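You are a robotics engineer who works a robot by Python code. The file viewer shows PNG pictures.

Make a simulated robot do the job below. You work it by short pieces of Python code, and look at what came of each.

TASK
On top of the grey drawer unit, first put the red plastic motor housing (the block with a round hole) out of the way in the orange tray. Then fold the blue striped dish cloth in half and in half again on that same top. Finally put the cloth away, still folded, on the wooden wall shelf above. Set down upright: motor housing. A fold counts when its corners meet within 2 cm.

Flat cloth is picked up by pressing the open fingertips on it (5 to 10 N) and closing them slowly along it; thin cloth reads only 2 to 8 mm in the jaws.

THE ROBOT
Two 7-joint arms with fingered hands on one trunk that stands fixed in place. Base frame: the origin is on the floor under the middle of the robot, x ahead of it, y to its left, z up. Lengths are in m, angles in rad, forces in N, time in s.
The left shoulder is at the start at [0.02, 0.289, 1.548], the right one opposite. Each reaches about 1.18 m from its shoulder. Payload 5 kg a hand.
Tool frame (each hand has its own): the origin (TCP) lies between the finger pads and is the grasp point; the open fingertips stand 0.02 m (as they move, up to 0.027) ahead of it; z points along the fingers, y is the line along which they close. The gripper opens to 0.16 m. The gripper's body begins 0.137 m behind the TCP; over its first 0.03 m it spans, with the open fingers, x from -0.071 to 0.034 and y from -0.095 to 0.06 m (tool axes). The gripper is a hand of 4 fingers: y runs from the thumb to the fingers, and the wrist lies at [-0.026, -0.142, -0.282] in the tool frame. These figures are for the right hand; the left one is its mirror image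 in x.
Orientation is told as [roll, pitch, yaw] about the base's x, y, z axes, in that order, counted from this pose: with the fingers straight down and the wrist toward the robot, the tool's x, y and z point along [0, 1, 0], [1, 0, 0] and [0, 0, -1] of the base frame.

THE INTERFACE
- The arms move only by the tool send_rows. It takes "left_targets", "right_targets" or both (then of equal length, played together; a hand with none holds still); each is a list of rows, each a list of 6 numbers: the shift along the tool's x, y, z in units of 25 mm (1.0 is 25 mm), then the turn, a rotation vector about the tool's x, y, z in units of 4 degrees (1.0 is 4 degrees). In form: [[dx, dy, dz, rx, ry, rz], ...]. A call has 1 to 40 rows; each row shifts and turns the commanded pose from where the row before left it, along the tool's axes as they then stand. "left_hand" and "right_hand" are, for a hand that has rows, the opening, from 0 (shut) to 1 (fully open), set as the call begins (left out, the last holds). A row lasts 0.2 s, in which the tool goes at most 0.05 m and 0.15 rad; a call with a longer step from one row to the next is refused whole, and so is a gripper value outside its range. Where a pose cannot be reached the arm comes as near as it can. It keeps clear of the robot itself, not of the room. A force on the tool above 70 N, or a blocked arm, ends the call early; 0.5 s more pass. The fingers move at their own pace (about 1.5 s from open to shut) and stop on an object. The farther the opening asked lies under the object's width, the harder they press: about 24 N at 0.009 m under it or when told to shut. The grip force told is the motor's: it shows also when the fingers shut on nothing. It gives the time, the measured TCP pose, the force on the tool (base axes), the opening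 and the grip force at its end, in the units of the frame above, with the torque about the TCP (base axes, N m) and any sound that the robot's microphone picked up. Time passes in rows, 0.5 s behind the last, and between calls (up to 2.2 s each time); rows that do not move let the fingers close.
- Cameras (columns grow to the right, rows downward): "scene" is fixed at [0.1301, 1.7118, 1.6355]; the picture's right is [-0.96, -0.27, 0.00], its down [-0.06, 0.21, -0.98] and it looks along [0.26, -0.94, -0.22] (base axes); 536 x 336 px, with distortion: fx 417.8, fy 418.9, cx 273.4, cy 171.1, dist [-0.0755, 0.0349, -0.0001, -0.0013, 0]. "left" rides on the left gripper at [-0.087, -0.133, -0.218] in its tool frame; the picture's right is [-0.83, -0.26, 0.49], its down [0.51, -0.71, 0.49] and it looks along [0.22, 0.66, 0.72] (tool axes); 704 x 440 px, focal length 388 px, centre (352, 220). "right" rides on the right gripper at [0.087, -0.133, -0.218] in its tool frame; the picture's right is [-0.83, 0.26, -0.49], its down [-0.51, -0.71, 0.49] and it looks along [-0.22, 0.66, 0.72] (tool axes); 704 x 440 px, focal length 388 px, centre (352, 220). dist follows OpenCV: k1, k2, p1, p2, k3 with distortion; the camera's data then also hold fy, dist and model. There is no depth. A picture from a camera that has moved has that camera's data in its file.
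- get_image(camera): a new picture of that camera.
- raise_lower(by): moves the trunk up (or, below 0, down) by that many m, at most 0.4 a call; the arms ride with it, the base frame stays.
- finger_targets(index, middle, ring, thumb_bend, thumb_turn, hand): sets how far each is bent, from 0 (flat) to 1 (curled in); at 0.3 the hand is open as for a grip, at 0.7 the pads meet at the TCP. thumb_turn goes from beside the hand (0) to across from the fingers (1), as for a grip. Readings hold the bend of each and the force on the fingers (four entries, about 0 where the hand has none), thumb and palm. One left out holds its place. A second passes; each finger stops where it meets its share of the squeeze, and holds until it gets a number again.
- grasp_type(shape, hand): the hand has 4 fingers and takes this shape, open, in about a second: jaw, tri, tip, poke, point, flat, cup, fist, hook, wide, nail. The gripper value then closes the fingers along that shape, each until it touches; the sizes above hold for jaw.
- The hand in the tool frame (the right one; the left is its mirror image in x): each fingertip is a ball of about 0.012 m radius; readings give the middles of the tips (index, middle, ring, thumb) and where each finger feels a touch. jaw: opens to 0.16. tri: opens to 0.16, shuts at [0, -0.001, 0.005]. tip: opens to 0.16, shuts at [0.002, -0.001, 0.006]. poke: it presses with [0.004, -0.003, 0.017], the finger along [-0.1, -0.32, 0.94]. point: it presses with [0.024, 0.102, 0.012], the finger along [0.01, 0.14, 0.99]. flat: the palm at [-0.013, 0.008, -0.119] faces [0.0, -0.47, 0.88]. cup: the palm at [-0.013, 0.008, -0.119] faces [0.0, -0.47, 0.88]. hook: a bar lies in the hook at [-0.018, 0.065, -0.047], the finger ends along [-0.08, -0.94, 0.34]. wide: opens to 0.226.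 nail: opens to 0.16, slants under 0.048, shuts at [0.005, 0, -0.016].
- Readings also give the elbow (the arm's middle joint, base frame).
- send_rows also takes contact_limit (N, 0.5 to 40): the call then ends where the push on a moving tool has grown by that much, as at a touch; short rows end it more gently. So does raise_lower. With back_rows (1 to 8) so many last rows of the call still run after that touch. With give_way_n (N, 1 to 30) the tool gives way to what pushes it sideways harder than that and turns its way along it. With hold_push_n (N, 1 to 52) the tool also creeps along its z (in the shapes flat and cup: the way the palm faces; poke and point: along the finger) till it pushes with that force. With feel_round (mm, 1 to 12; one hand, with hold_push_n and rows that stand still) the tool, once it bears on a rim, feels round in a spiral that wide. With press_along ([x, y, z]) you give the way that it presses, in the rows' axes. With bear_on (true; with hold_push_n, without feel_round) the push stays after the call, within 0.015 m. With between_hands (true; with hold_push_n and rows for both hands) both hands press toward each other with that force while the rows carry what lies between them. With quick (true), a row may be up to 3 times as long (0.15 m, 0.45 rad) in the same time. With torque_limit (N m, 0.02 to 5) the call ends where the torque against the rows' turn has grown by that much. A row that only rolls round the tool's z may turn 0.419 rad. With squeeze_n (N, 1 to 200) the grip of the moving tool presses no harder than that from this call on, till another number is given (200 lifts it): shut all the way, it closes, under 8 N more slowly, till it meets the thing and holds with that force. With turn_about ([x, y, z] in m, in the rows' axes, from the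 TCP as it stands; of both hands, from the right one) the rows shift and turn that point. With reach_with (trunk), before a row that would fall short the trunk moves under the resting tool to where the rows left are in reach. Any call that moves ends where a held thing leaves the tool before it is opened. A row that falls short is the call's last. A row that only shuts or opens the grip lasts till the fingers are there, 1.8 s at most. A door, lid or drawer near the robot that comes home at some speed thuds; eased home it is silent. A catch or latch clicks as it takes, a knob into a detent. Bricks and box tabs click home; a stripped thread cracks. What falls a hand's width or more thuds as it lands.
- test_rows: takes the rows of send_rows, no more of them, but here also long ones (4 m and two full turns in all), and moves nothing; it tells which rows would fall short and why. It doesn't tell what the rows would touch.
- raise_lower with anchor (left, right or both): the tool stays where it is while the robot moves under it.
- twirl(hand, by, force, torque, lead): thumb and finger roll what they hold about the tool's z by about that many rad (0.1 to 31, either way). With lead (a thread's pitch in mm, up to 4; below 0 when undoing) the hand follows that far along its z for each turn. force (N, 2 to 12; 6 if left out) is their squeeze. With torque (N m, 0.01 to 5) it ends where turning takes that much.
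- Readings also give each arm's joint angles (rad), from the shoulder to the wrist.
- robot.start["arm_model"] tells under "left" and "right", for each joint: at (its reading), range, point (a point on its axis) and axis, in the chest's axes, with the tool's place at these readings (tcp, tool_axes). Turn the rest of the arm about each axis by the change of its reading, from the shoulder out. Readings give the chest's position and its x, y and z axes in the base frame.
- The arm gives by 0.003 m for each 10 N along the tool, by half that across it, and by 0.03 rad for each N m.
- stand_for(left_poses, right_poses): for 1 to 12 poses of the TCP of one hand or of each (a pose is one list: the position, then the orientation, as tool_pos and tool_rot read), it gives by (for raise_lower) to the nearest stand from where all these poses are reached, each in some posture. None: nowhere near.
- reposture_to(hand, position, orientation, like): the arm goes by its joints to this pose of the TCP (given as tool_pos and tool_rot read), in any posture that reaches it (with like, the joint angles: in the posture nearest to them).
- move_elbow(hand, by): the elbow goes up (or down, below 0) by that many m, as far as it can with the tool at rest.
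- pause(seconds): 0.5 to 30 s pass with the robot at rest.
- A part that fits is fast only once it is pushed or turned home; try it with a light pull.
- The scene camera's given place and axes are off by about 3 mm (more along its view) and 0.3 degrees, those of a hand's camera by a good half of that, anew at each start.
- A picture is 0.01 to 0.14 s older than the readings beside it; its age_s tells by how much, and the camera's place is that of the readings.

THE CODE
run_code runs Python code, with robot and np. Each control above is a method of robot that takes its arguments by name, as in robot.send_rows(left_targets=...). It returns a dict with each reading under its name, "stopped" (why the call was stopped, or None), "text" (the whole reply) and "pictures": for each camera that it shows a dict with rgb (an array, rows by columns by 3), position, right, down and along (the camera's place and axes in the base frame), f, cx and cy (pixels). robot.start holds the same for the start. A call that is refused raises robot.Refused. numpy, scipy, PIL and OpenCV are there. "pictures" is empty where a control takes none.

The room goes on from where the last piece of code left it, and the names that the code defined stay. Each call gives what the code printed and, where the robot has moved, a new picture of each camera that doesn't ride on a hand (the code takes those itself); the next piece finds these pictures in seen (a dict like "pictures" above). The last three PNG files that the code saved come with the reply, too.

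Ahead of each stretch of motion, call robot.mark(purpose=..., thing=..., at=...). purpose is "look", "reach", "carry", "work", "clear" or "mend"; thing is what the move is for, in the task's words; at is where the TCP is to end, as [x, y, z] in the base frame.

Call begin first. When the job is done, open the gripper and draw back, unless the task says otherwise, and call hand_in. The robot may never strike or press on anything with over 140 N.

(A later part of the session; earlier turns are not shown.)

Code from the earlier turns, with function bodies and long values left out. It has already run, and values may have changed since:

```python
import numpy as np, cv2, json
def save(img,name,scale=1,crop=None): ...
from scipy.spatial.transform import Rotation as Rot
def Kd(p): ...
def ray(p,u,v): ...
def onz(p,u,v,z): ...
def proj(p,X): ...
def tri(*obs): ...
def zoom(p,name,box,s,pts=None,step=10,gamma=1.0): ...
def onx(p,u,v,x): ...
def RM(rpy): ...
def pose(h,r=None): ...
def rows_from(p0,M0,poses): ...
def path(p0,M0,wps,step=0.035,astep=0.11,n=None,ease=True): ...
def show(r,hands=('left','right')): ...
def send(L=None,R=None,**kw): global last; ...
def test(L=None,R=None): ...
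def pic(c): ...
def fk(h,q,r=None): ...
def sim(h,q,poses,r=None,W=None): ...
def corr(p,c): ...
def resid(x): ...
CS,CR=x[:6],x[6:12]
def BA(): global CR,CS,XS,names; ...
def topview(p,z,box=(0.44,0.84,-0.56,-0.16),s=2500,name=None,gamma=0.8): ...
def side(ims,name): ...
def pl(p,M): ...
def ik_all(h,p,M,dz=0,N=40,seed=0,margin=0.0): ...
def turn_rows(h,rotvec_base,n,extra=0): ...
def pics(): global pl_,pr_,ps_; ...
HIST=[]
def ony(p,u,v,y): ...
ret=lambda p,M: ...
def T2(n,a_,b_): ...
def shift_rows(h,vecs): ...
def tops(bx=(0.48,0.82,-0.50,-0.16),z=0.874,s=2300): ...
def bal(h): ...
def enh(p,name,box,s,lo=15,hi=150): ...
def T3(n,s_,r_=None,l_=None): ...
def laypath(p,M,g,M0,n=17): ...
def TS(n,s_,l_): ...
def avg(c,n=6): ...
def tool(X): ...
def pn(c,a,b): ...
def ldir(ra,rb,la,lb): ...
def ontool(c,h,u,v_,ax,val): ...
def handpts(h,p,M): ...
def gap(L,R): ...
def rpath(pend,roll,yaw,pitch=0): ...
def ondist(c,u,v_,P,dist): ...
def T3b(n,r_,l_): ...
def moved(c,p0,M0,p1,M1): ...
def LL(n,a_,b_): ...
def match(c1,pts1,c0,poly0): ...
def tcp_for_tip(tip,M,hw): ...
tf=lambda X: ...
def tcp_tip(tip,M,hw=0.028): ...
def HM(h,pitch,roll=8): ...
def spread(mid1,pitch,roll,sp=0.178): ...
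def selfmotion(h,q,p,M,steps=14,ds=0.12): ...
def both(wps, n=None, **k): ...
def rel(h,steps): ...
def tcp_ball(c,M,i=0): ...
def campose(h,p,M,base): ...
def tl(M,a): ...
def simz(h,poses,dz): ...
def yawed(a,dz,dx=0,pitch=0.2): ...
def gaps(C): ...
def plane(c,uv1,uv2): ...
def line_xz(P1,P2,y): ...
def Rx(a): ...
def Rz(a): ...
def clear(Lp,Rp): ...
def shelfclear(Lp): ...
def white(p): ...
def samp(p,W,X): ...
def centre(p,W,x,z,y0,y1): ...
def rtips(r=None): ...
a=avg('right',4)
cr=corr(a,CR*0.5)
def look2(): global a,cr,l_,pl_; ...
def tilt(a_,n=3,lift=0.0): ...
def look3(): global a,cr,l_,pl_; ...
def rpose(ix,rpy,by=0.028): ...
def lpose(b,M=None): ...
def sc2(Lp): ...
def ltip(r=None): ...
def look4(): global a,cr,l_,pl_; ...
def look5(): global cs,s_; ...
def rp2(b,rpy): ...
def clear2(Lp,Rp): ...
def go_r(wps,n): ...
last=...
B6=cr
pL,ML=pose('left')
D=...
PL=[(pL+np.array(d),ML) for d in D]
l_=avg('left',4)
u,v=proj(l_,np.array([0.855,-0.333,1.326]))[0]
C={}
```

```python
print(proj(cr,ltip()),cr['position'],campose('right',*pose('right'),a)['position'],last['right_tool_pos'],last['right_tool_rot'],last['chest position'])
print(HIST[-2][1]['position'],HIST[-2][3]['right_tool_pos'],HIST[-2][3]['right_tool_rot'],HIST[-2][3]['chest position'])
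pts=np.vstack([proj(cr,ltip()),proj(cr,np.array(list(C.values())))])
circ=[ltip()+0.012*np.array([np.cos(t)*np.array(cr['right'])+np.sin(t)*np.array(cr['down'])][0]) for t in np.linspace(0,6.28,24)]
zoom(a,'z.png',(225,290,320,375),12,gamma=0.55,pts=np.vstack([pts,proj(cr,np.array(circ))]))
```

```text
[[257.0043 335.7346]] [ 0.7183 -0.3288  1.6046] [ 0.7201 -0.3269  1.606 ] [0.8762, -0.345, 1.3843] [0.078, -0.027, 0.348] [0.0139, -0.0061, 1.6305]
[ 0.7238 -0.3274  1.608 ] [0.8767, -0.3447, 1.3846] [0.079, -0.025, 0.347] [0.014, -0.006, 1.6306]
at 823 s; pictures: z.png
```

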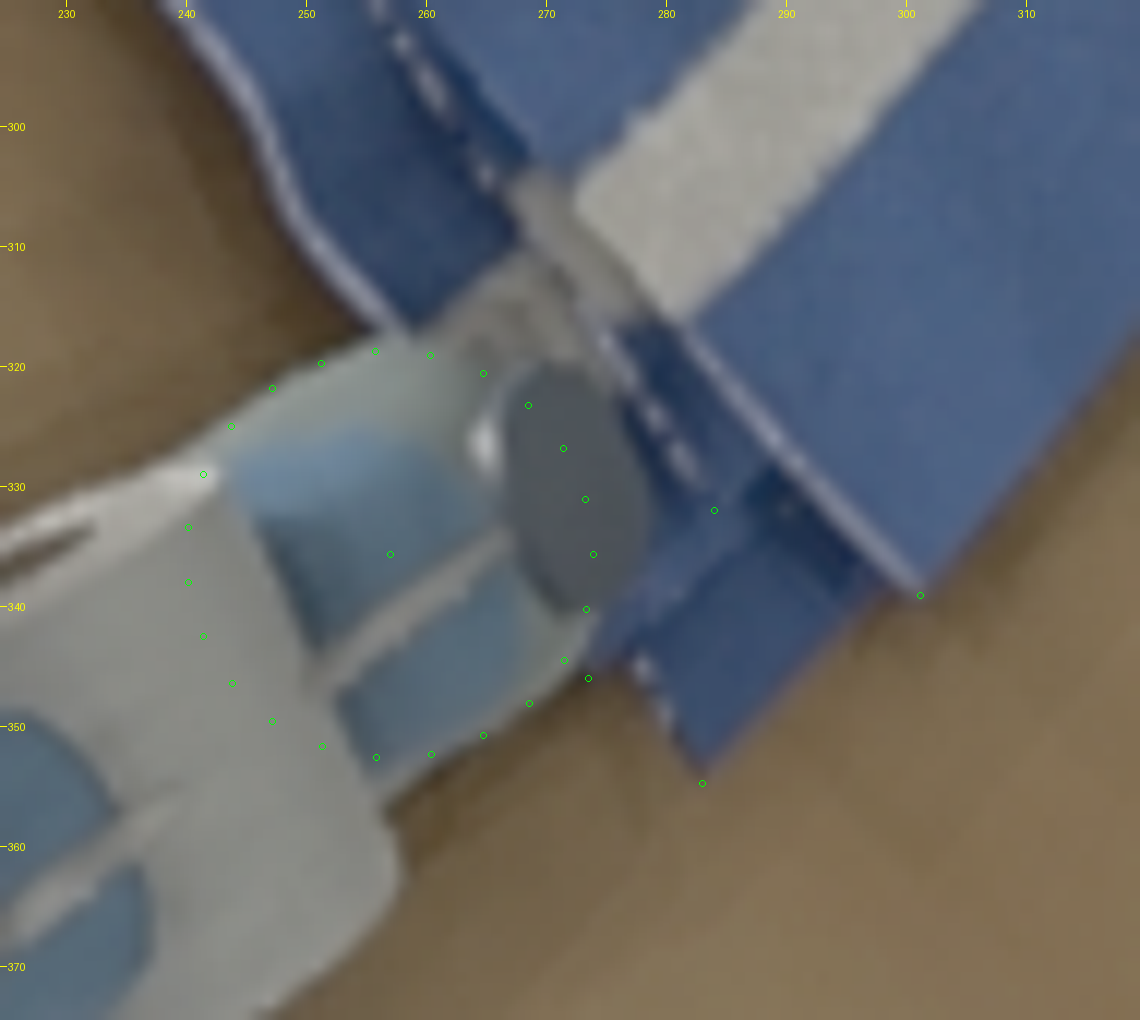

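```python
pL,ML=pose('left');pR,MR=pose('right');tipR=np.array(last['right_fingertips'][0]);b0=pR+MR@tipR;l0=ltip();print(b0,l0)
Lt=(pL+np.array([0.834,-0.331,1.331])-l0,ML)
for pit in (0,0.05,0.1):
    M2=Rot.from_rotvec(MR[:,0]*pit).as_matrix()@MR
    print(pit,[clear2(Lt,(np.array(b)-M2@tipR,M2)) for b in ((0.872,-0.324,1.337),(0.8675,-0.3205,1.337),(0.863,-0.317,1.337))])
print(sc2(Lt), clear2((pL+np.array([0.8429,-0.3147,1.3305])-l0,ML),(np.array([0.868,-0.3336,1.337])-MR@tipR,MR)))
```

```text
[ 0.8767 -0.3395  1.3792] [ 0.8313 -0.3138  1.3334]
0 [(0.0138, 0.016, (1, 10)), (0.0103, 0.013, (1, 10)), (0.0075, 0.011, (1, 10))]
0.05 [(0.0139, 0.019, (1, 10)), (0.0104, 0.016, (1, 10)), (0.0075, 0.013, (1, 10))]
0.1 [(0.0139, 0.021, (1, 10)), (0.0104, 0.018, (1, 10)), (0.0076, 0.015, (1, 10))]
(0.017, 1) (0.0074, 0.018, (1, 10))
at 823 s; pictures: none, as the robot has not moved
```

```python
M2=Rot.from_rotvec(MR[:,0]*0.04).as_matrix()@MR
Lb=[(0.8305,-0.316,1.3336),(0.8295,-0.321,1.3336),(0.829,-0.326,1.3334),(0.8295,-0.330,1.333),(0.831,-0.331,1.3322),(0.8328,-0.331,1.3316),(0.834,-0.331,1.3312)]
PL=[(pL+np.array(b)-l0,ML) for b in Lb]
PR=path(pR,MR,[(np.array([0.8725,-0.324,1.346])-M2@tipR,M2)],n=7)
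print([clear2(x,y) for x,y in zip(PL,PR)])
t_=robot.test_rows(left_targets=rows_from(pL,ML,PL),right_targets=rows_from(pR,MR,PR))['text'];print(t_)
if t_.startswith('every row'):
    robot.mark(purpose='mend',thing='dish cloth',at=[float(x) for x in PR[-1][0]])
    r=send(L=PL,R=PR);print(ltip(),r.get('left_touch'),rtips()[0]);look4()
    zoom(a,'z.png',(250,250,380,380),9,gamma=0.55,pts=np.vstack([proj(cr,ltip()),proj(cr,np.array(list(C.values()))+[0.002,0.001,0])]))
```

```text
[(0.0425, 0.043, (1, 0)), (0.0375, 0.04, (1, 0)), (0.0319, 0.037, (1, 0)), (0.027, 0.035, (1, 0)), (0.0223, 0.032, (1, 10)), (0.0186, 0.027, (1, 10)), (0.0167, 0.025, (1, 10))]
every row is in reach
left fingertips at the last pose, as now bent (base frame): [[0.834, -0.332, 1.333], [0.725, -0.266, 1.319], [0.719, -0.237, 1.333], [0.725, -0.29, 1.307]]
right fingertips at the last pose, as now bent (base frame): [[0.873, -0.324, 1.348], [0.876, -0.352, 1.424], [0.881, -0.381, 1.436], [0.867, -0.326, 1.418]]
t 825.2 stopped: None
left pos [0.7804, -0.286, 1.2729] rot [0.441, -0.798, -0.608] F [0.3, -0.4, 0.6] T [0.02, 0.02, -0.02] w 0.1046 grip 0.0 ff [0.1, 0.1, 0.1, 0.0, 0.0, 0.0] elbow [0.4422, 0.1393, 1.6059]
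right pos [0.872, -0.3283, 1.3511] rot [0.079, 0.013, 0.347] F [0.7, 0.2, 0.8] T [0.02, 0.03, 0.0] w 0.0002 grip 0.0 ff [0.0, 0.0, 0.0, 0.0, 0.1, 0.0] elbow [0.3823, -0.4461, 1.844]
  > left joints allow a turn about the tool's z of: [1.396, -0.698]
  > right joints allow a turn about the tool's z of: [1.92, -0.873]
  > stops so far: 1
[ 0.834  -0.333   1.3321] None [ 0.8723 -0.3229  1.346 ]
at 825 s; pictures: scene, l.png, r.png, z.png
```

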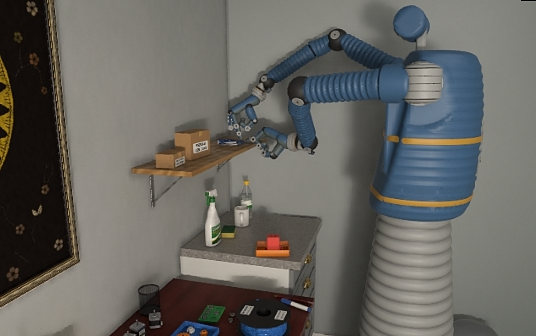

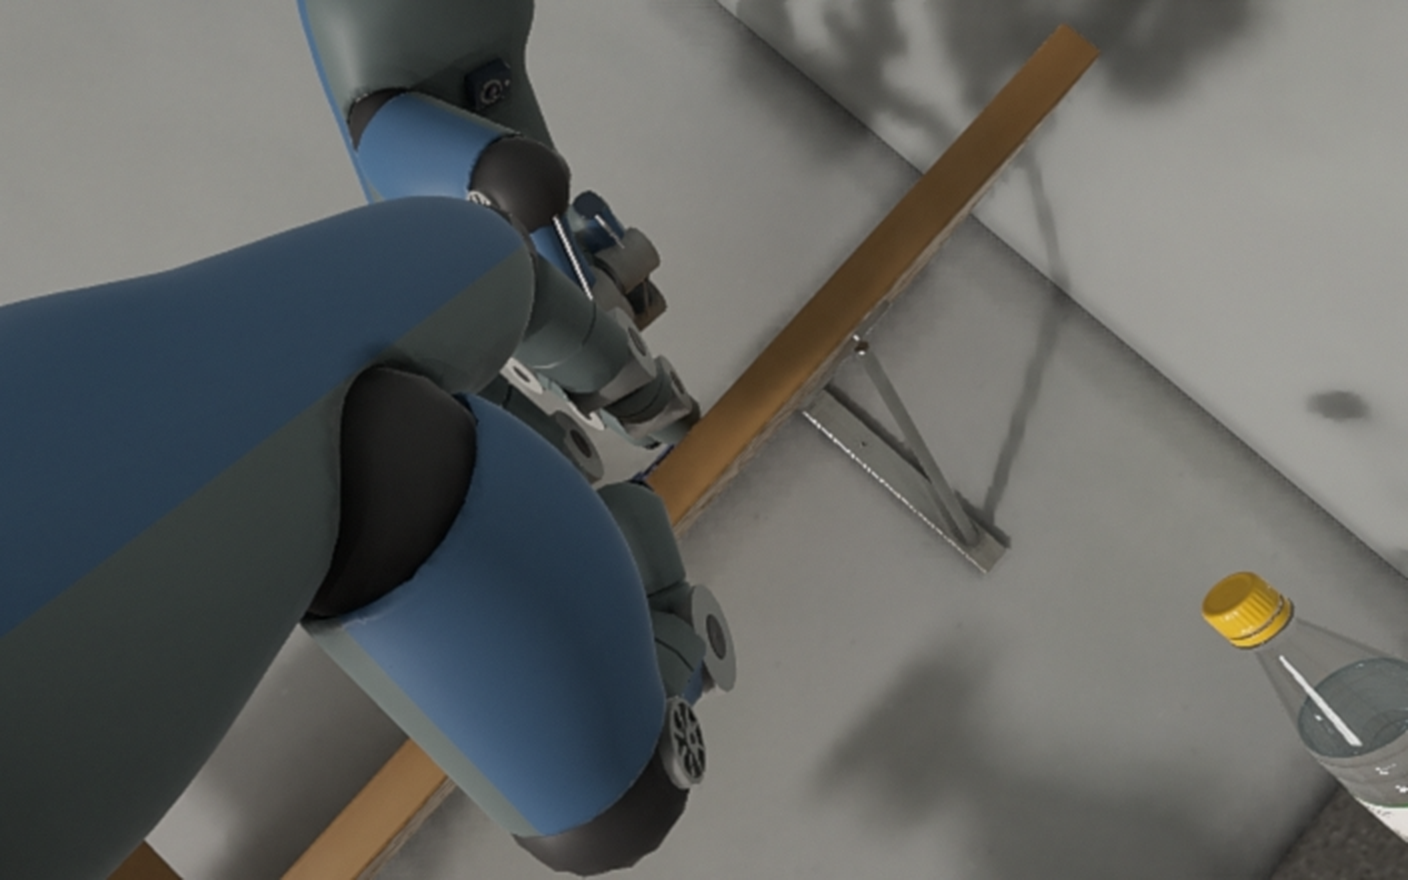

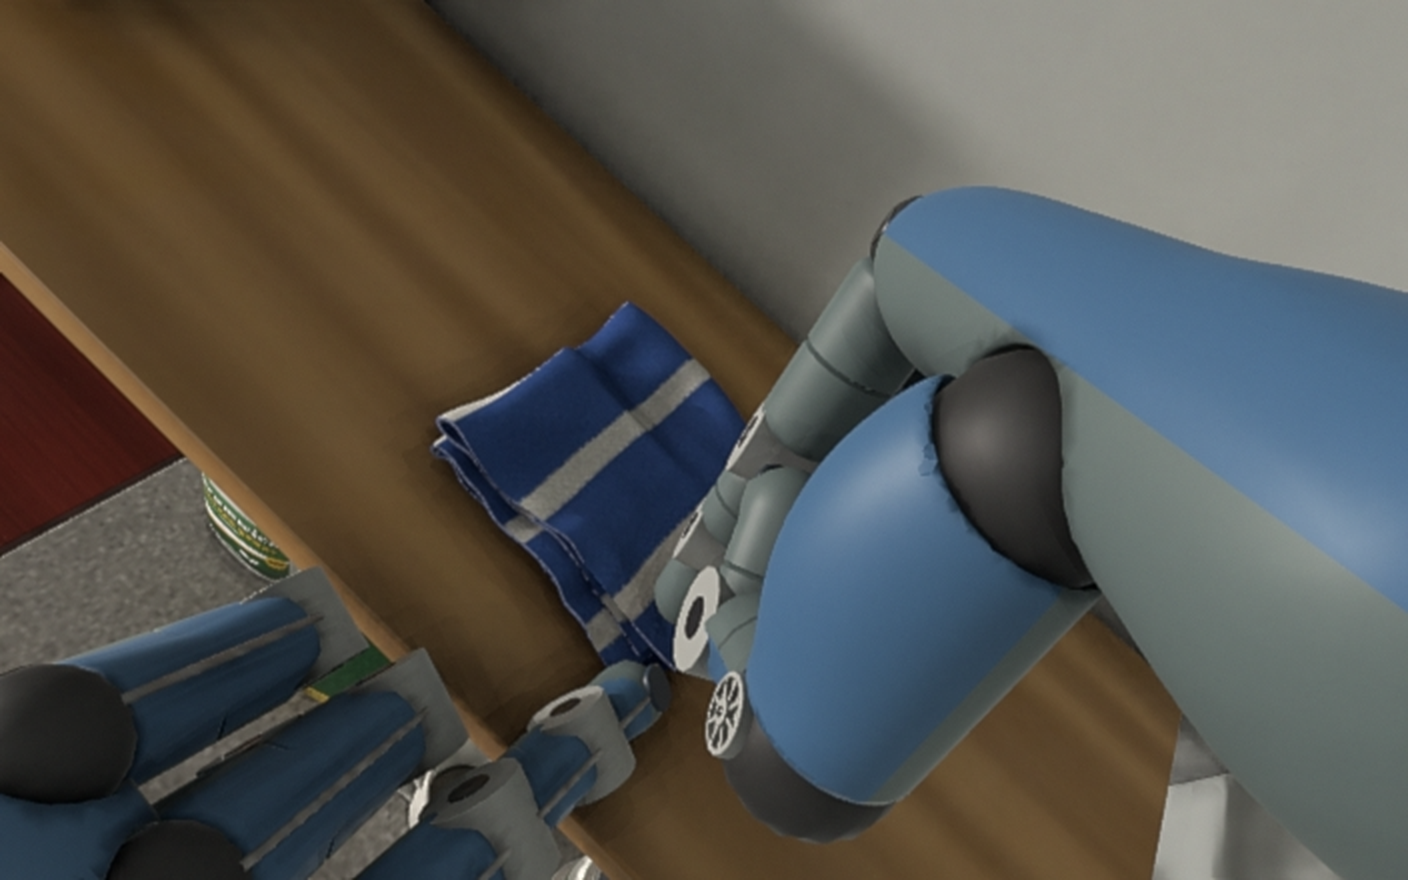

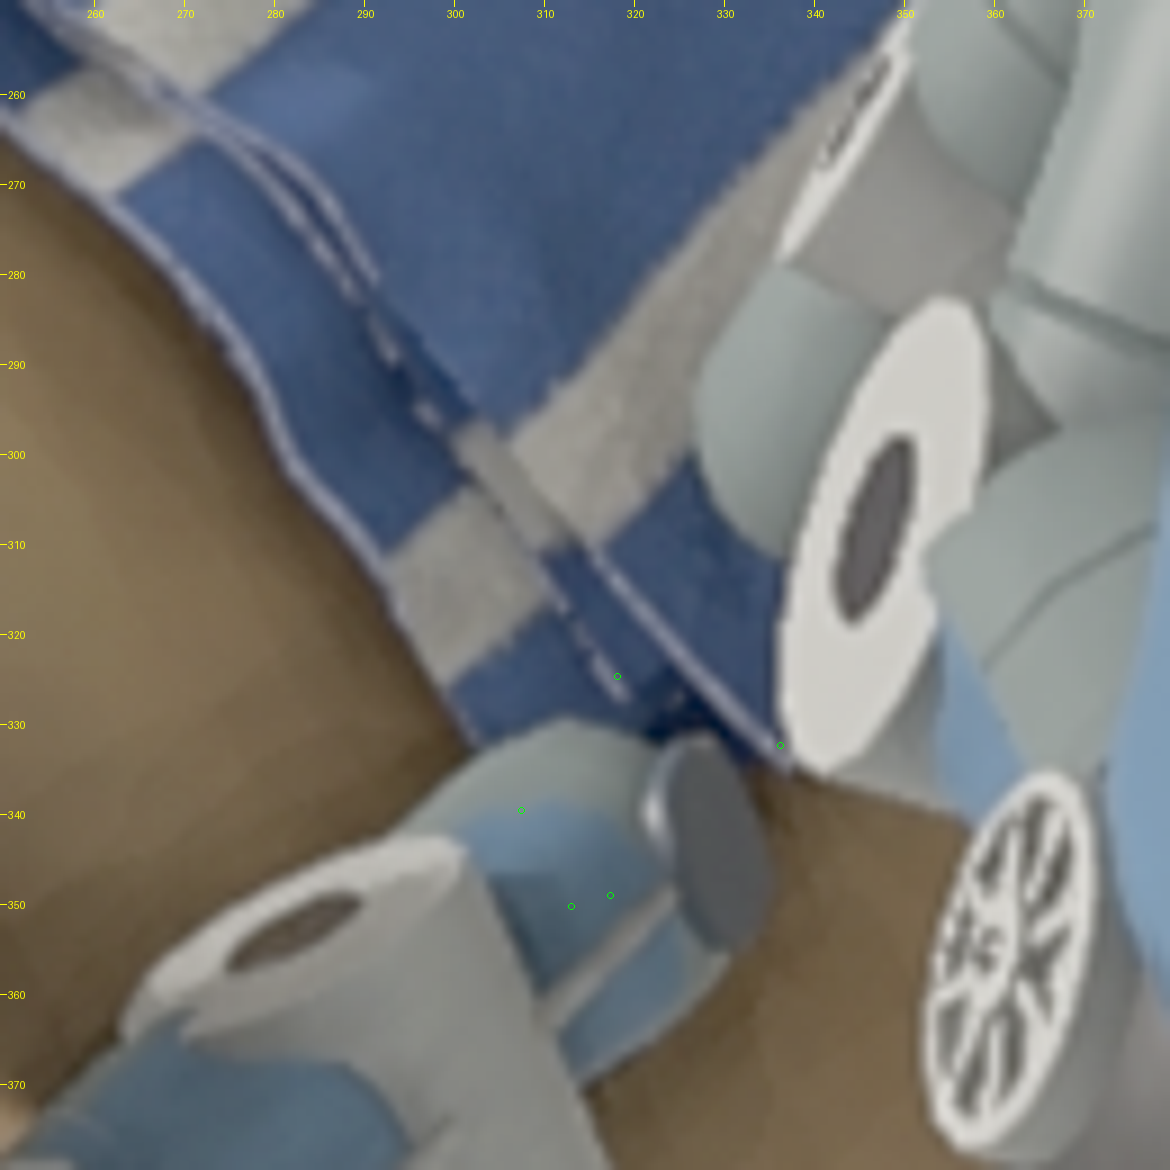

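```python
pL,ML=pose('left');pR,MR=pose('right')
ss=(0.3,0.62,0.87,1.0)
PL=[(pL+np.array([0.001,0.003,-0.0014])*np.array([s,min(1,s*1.5),s]),ML) for s in ss]
PR=[(pR+np.array([0,-0.0005,-0.009])*s,MR) for s in ss]
r=send(L=PL,R=PR);print(ltip(),r.get('left_touch'),rtips()[0],r.get('right_touch'));look4()
zoom(a,'z.png',(250,250,380,380),9,gamma=0.55)
```

```text
t 826.4 stopped: None
left pos [0.7816, -0.283, 1.2708] rot [0.441, -0.798, -0.608] F [-0.1, 0.8, 0.2] T [0.0, -0.02, 0.0] w 0.1046 grip 0.2 ff [0.2, 0.1, 0.0, 0.0, 0.0, 0.0] elbow [0.4446, 0.1421, 1.6027]
right pos [0.8738, -0.3302, 1.3423] rot [0.079, 0.013, 0.347] F [0.8, 1.4, 0.2] T [-0.01, 0.03, 0.0] w 0.0002 grip 0.1 ff [0.0, 0.1, 0.1, 0.1, 0.1, 0.1] elbow [0.3857, -0.4468, 1.8376]
  > left joints allow a turn about the tool's z of: [1.396, -0.698]
  > right joints allow a turn about the tool's z of: [1.92, -0.698]
  > stops so far: 1
[ 0.8352 -0.33    1.33  ] None [ 0.8741 -0.3248  1.3372] None
at 826 s; pictures: scene, l.png, r.png, z.png
```

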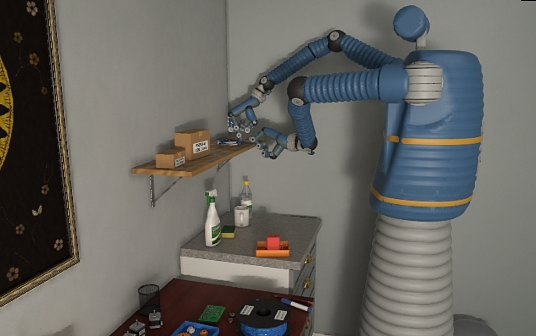

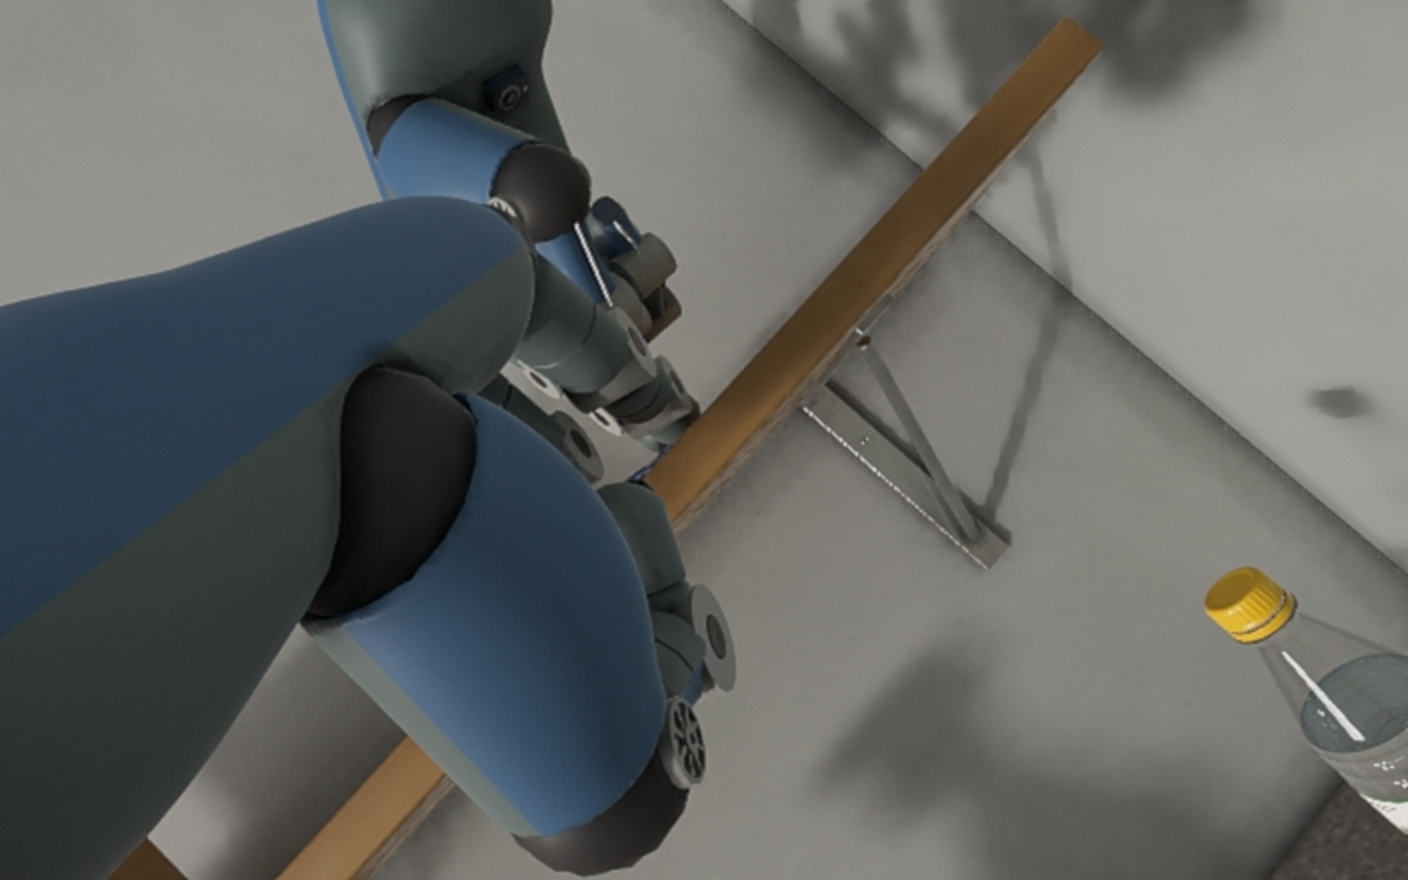

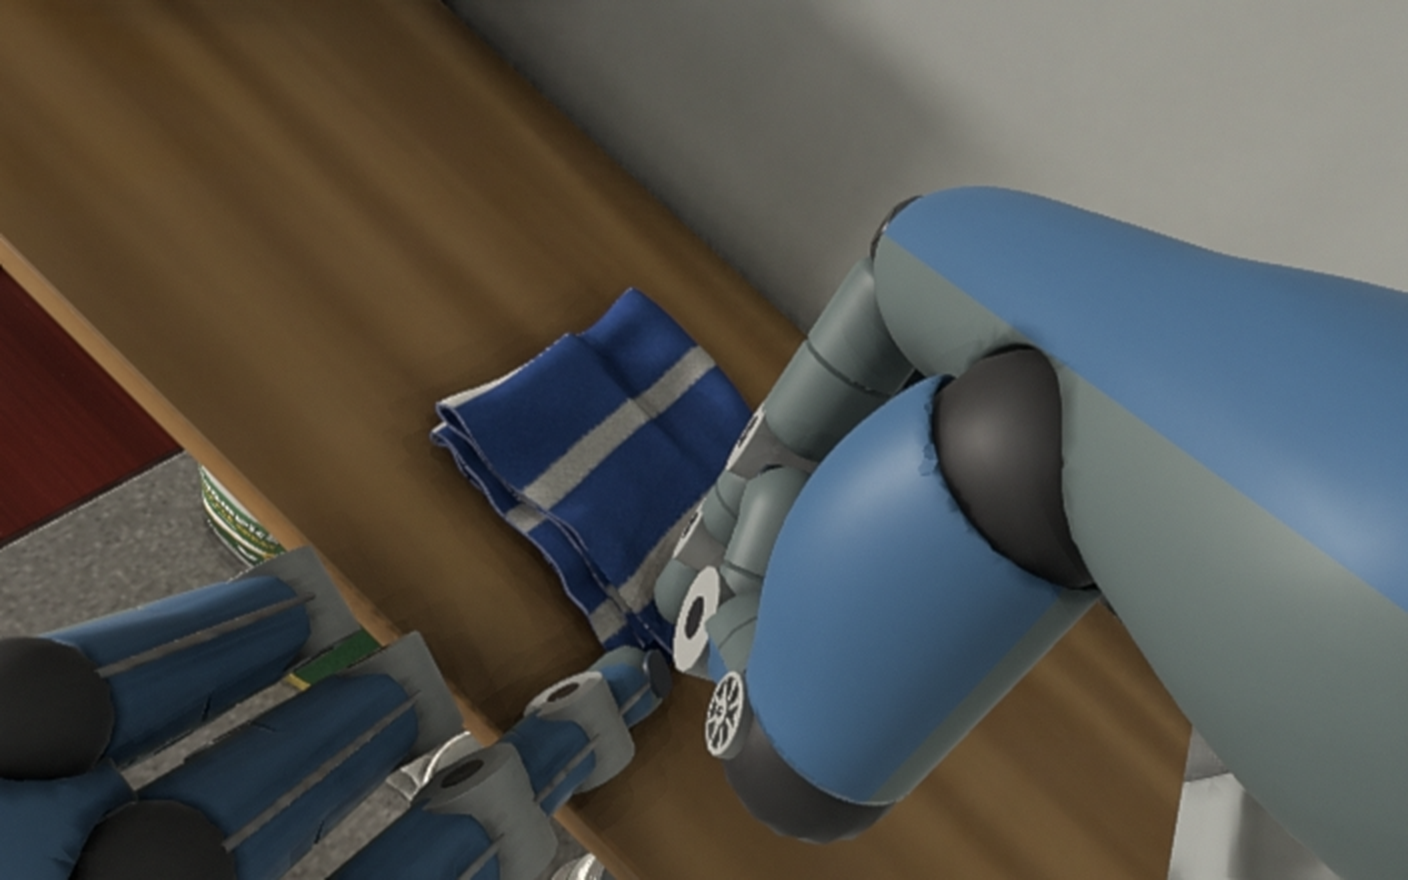

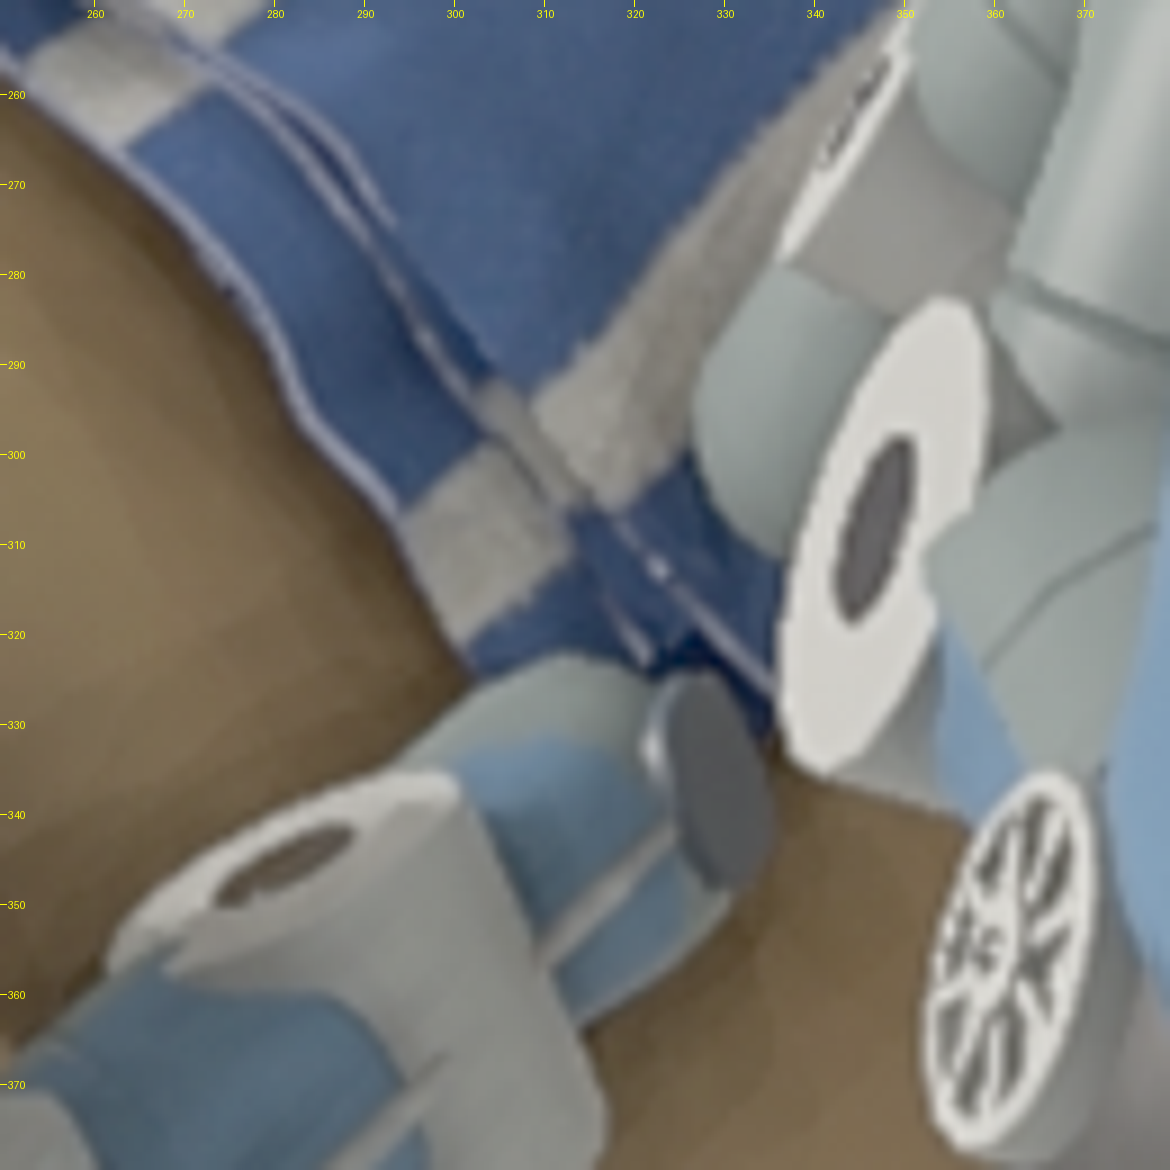

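```python
B7=cr
pR,MR=pose('right')
PR=[(pR+np.array([-0.005,0.0035,-0.0003])*s,MR) for s in (0.2,0.5,0.8,1.0)]
r=send(R=PR);print(ltip(),r['left_finger forces'],rtips()[0],r.get('right_touch'));look4()
zoom(a,'z.png',(250,250,380,380),9,gamma=0.55)
```

```text
t 827.5 stopped: None
right pos [0.8682, -0.3278, 1.3429] rot [0.078, 0.012, 0.347] F [1.4, 0.5, 1.3] T [-0.04, 0.0, 0.0] w 0.0002 grip 0.0 ff [0.1, 0.0, 0.0, 0.0, 0.1, 0.0] elbow [0.3859, -0.4461, 1.8435]
  > right joints allow a turn about the tool's z of: [2.094, -0.873]
  > stops so far: 1
[ 0.8354 -0.3298  1.33  ] [0.0, 0.0, 0.1, 0.0, 0.0, 0.1] [ 0.8685 -0.3224  1.3377] None
at 827 s; pictures: scene, l.png, r.png, z.png
```

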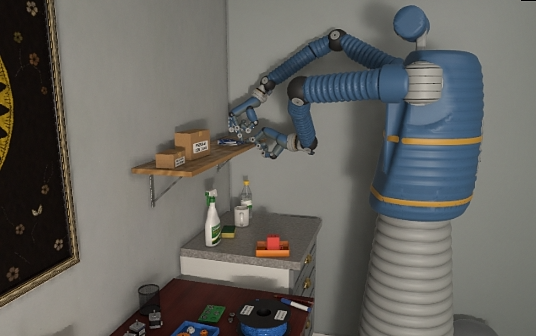

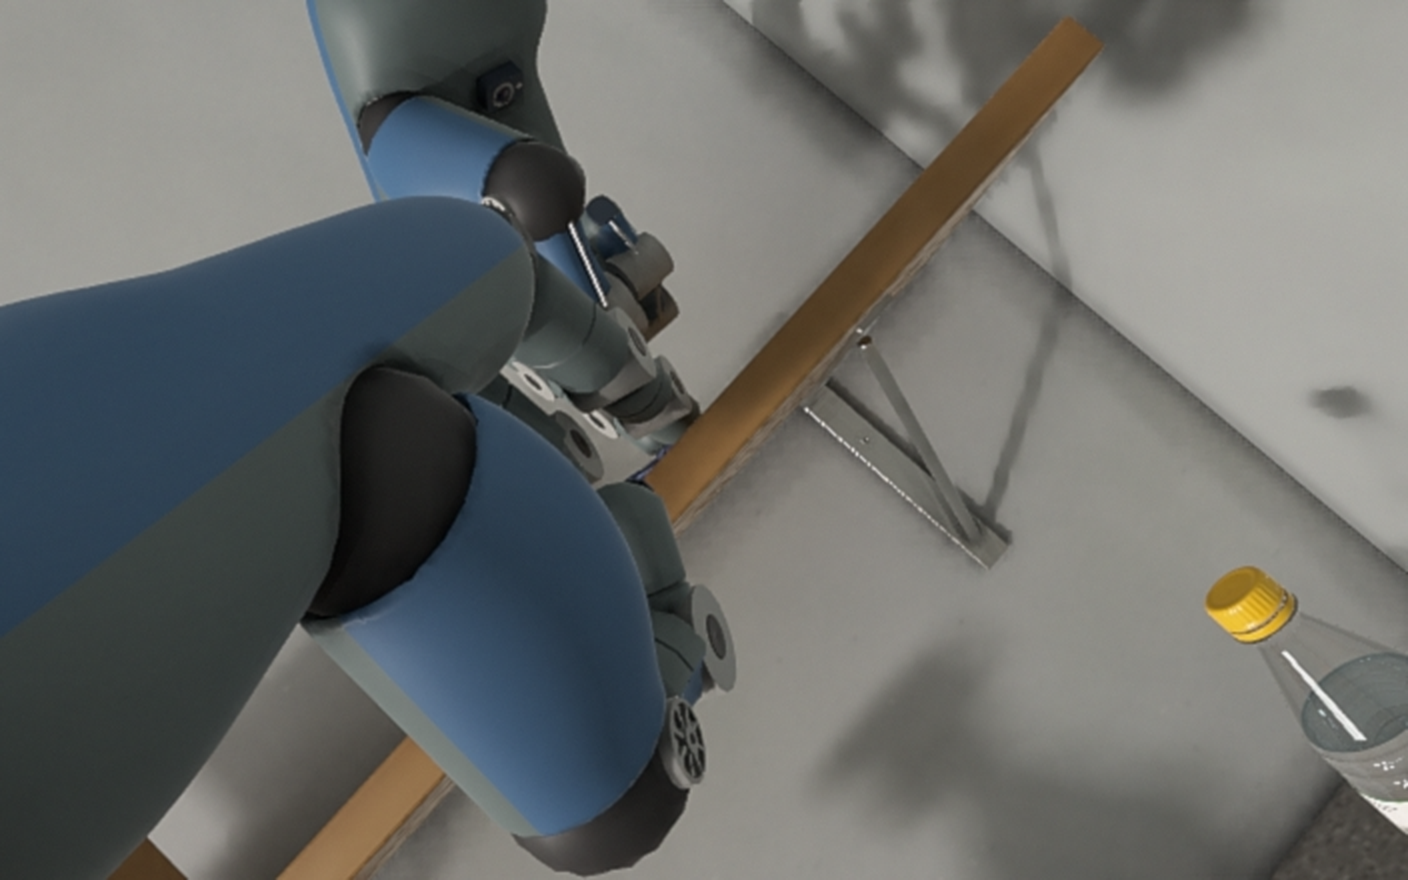

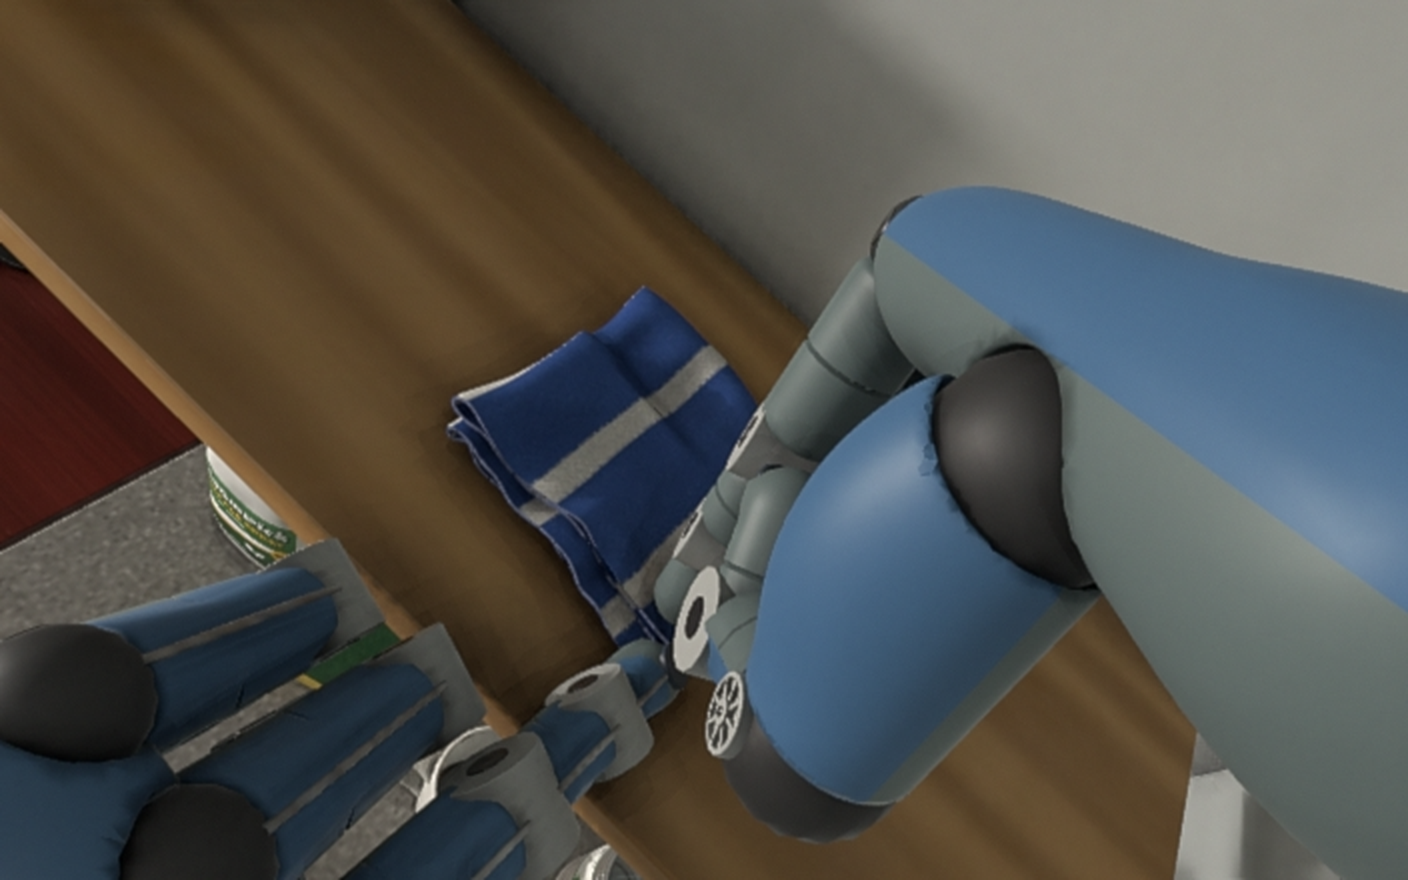

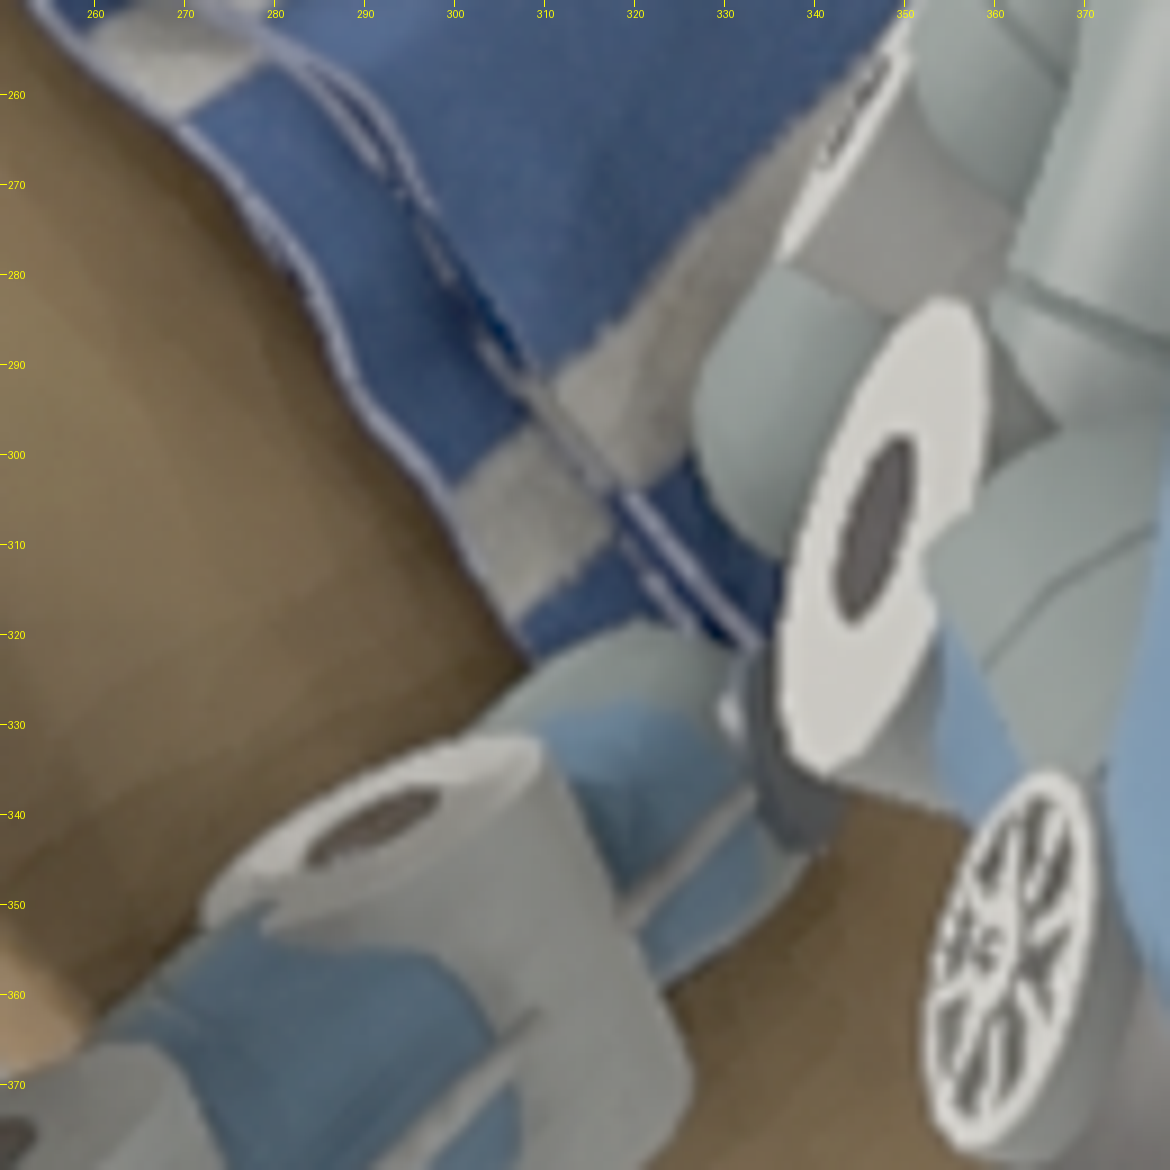

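```python
B8=cr
pR,MR=pose('right')
PR=[(pR+np.array([-0.0052,0.003,-0.0007])*s,MR) for s in (0.2,0.5,0.8,1.0)]
print(clear2(pose('left'),PR[-1]))
r=send(R=PR);print(ltip(),r['left_finger forces'],rtips()[0],r.get('right_touch'));look4()
zoom(a,'z.png',(250,250,380,380),9,gamma=0.55)
s_=avg('scene',8);cs=corr(s_,CS);zoom(s_,'z2.png',(205,112,275,157),18,gamma=0.7)
```

```text
(0.0054, 0.012, (1, 10))
t 828.6 stopped: None
right pos [0.8622, -0.3241, 1.3424] rot [0.078, 0.012, 0.347] F [0.0, 0.0, 0.6] T [0.0, -0.03, -0.02] w 0.0002 grip 0.1 ff [0.0, 0.1, 0.0, 0.1, 0.1, 0.1] elbow [0.3806, -0.4453, 1.8487]
  > right joints allow a turn about the tool's z of: [2.094, -0.873]
  > stops so far: 1
[ 0.8354 -0.3296  1.3301] [0.1, 0.0, 0.1, 0.1, 0.0, 0.0] [ 0.8625 -0.3187  1.3372] None
at 829 s; pictures: scene, r.png, z.png, z2.png
```

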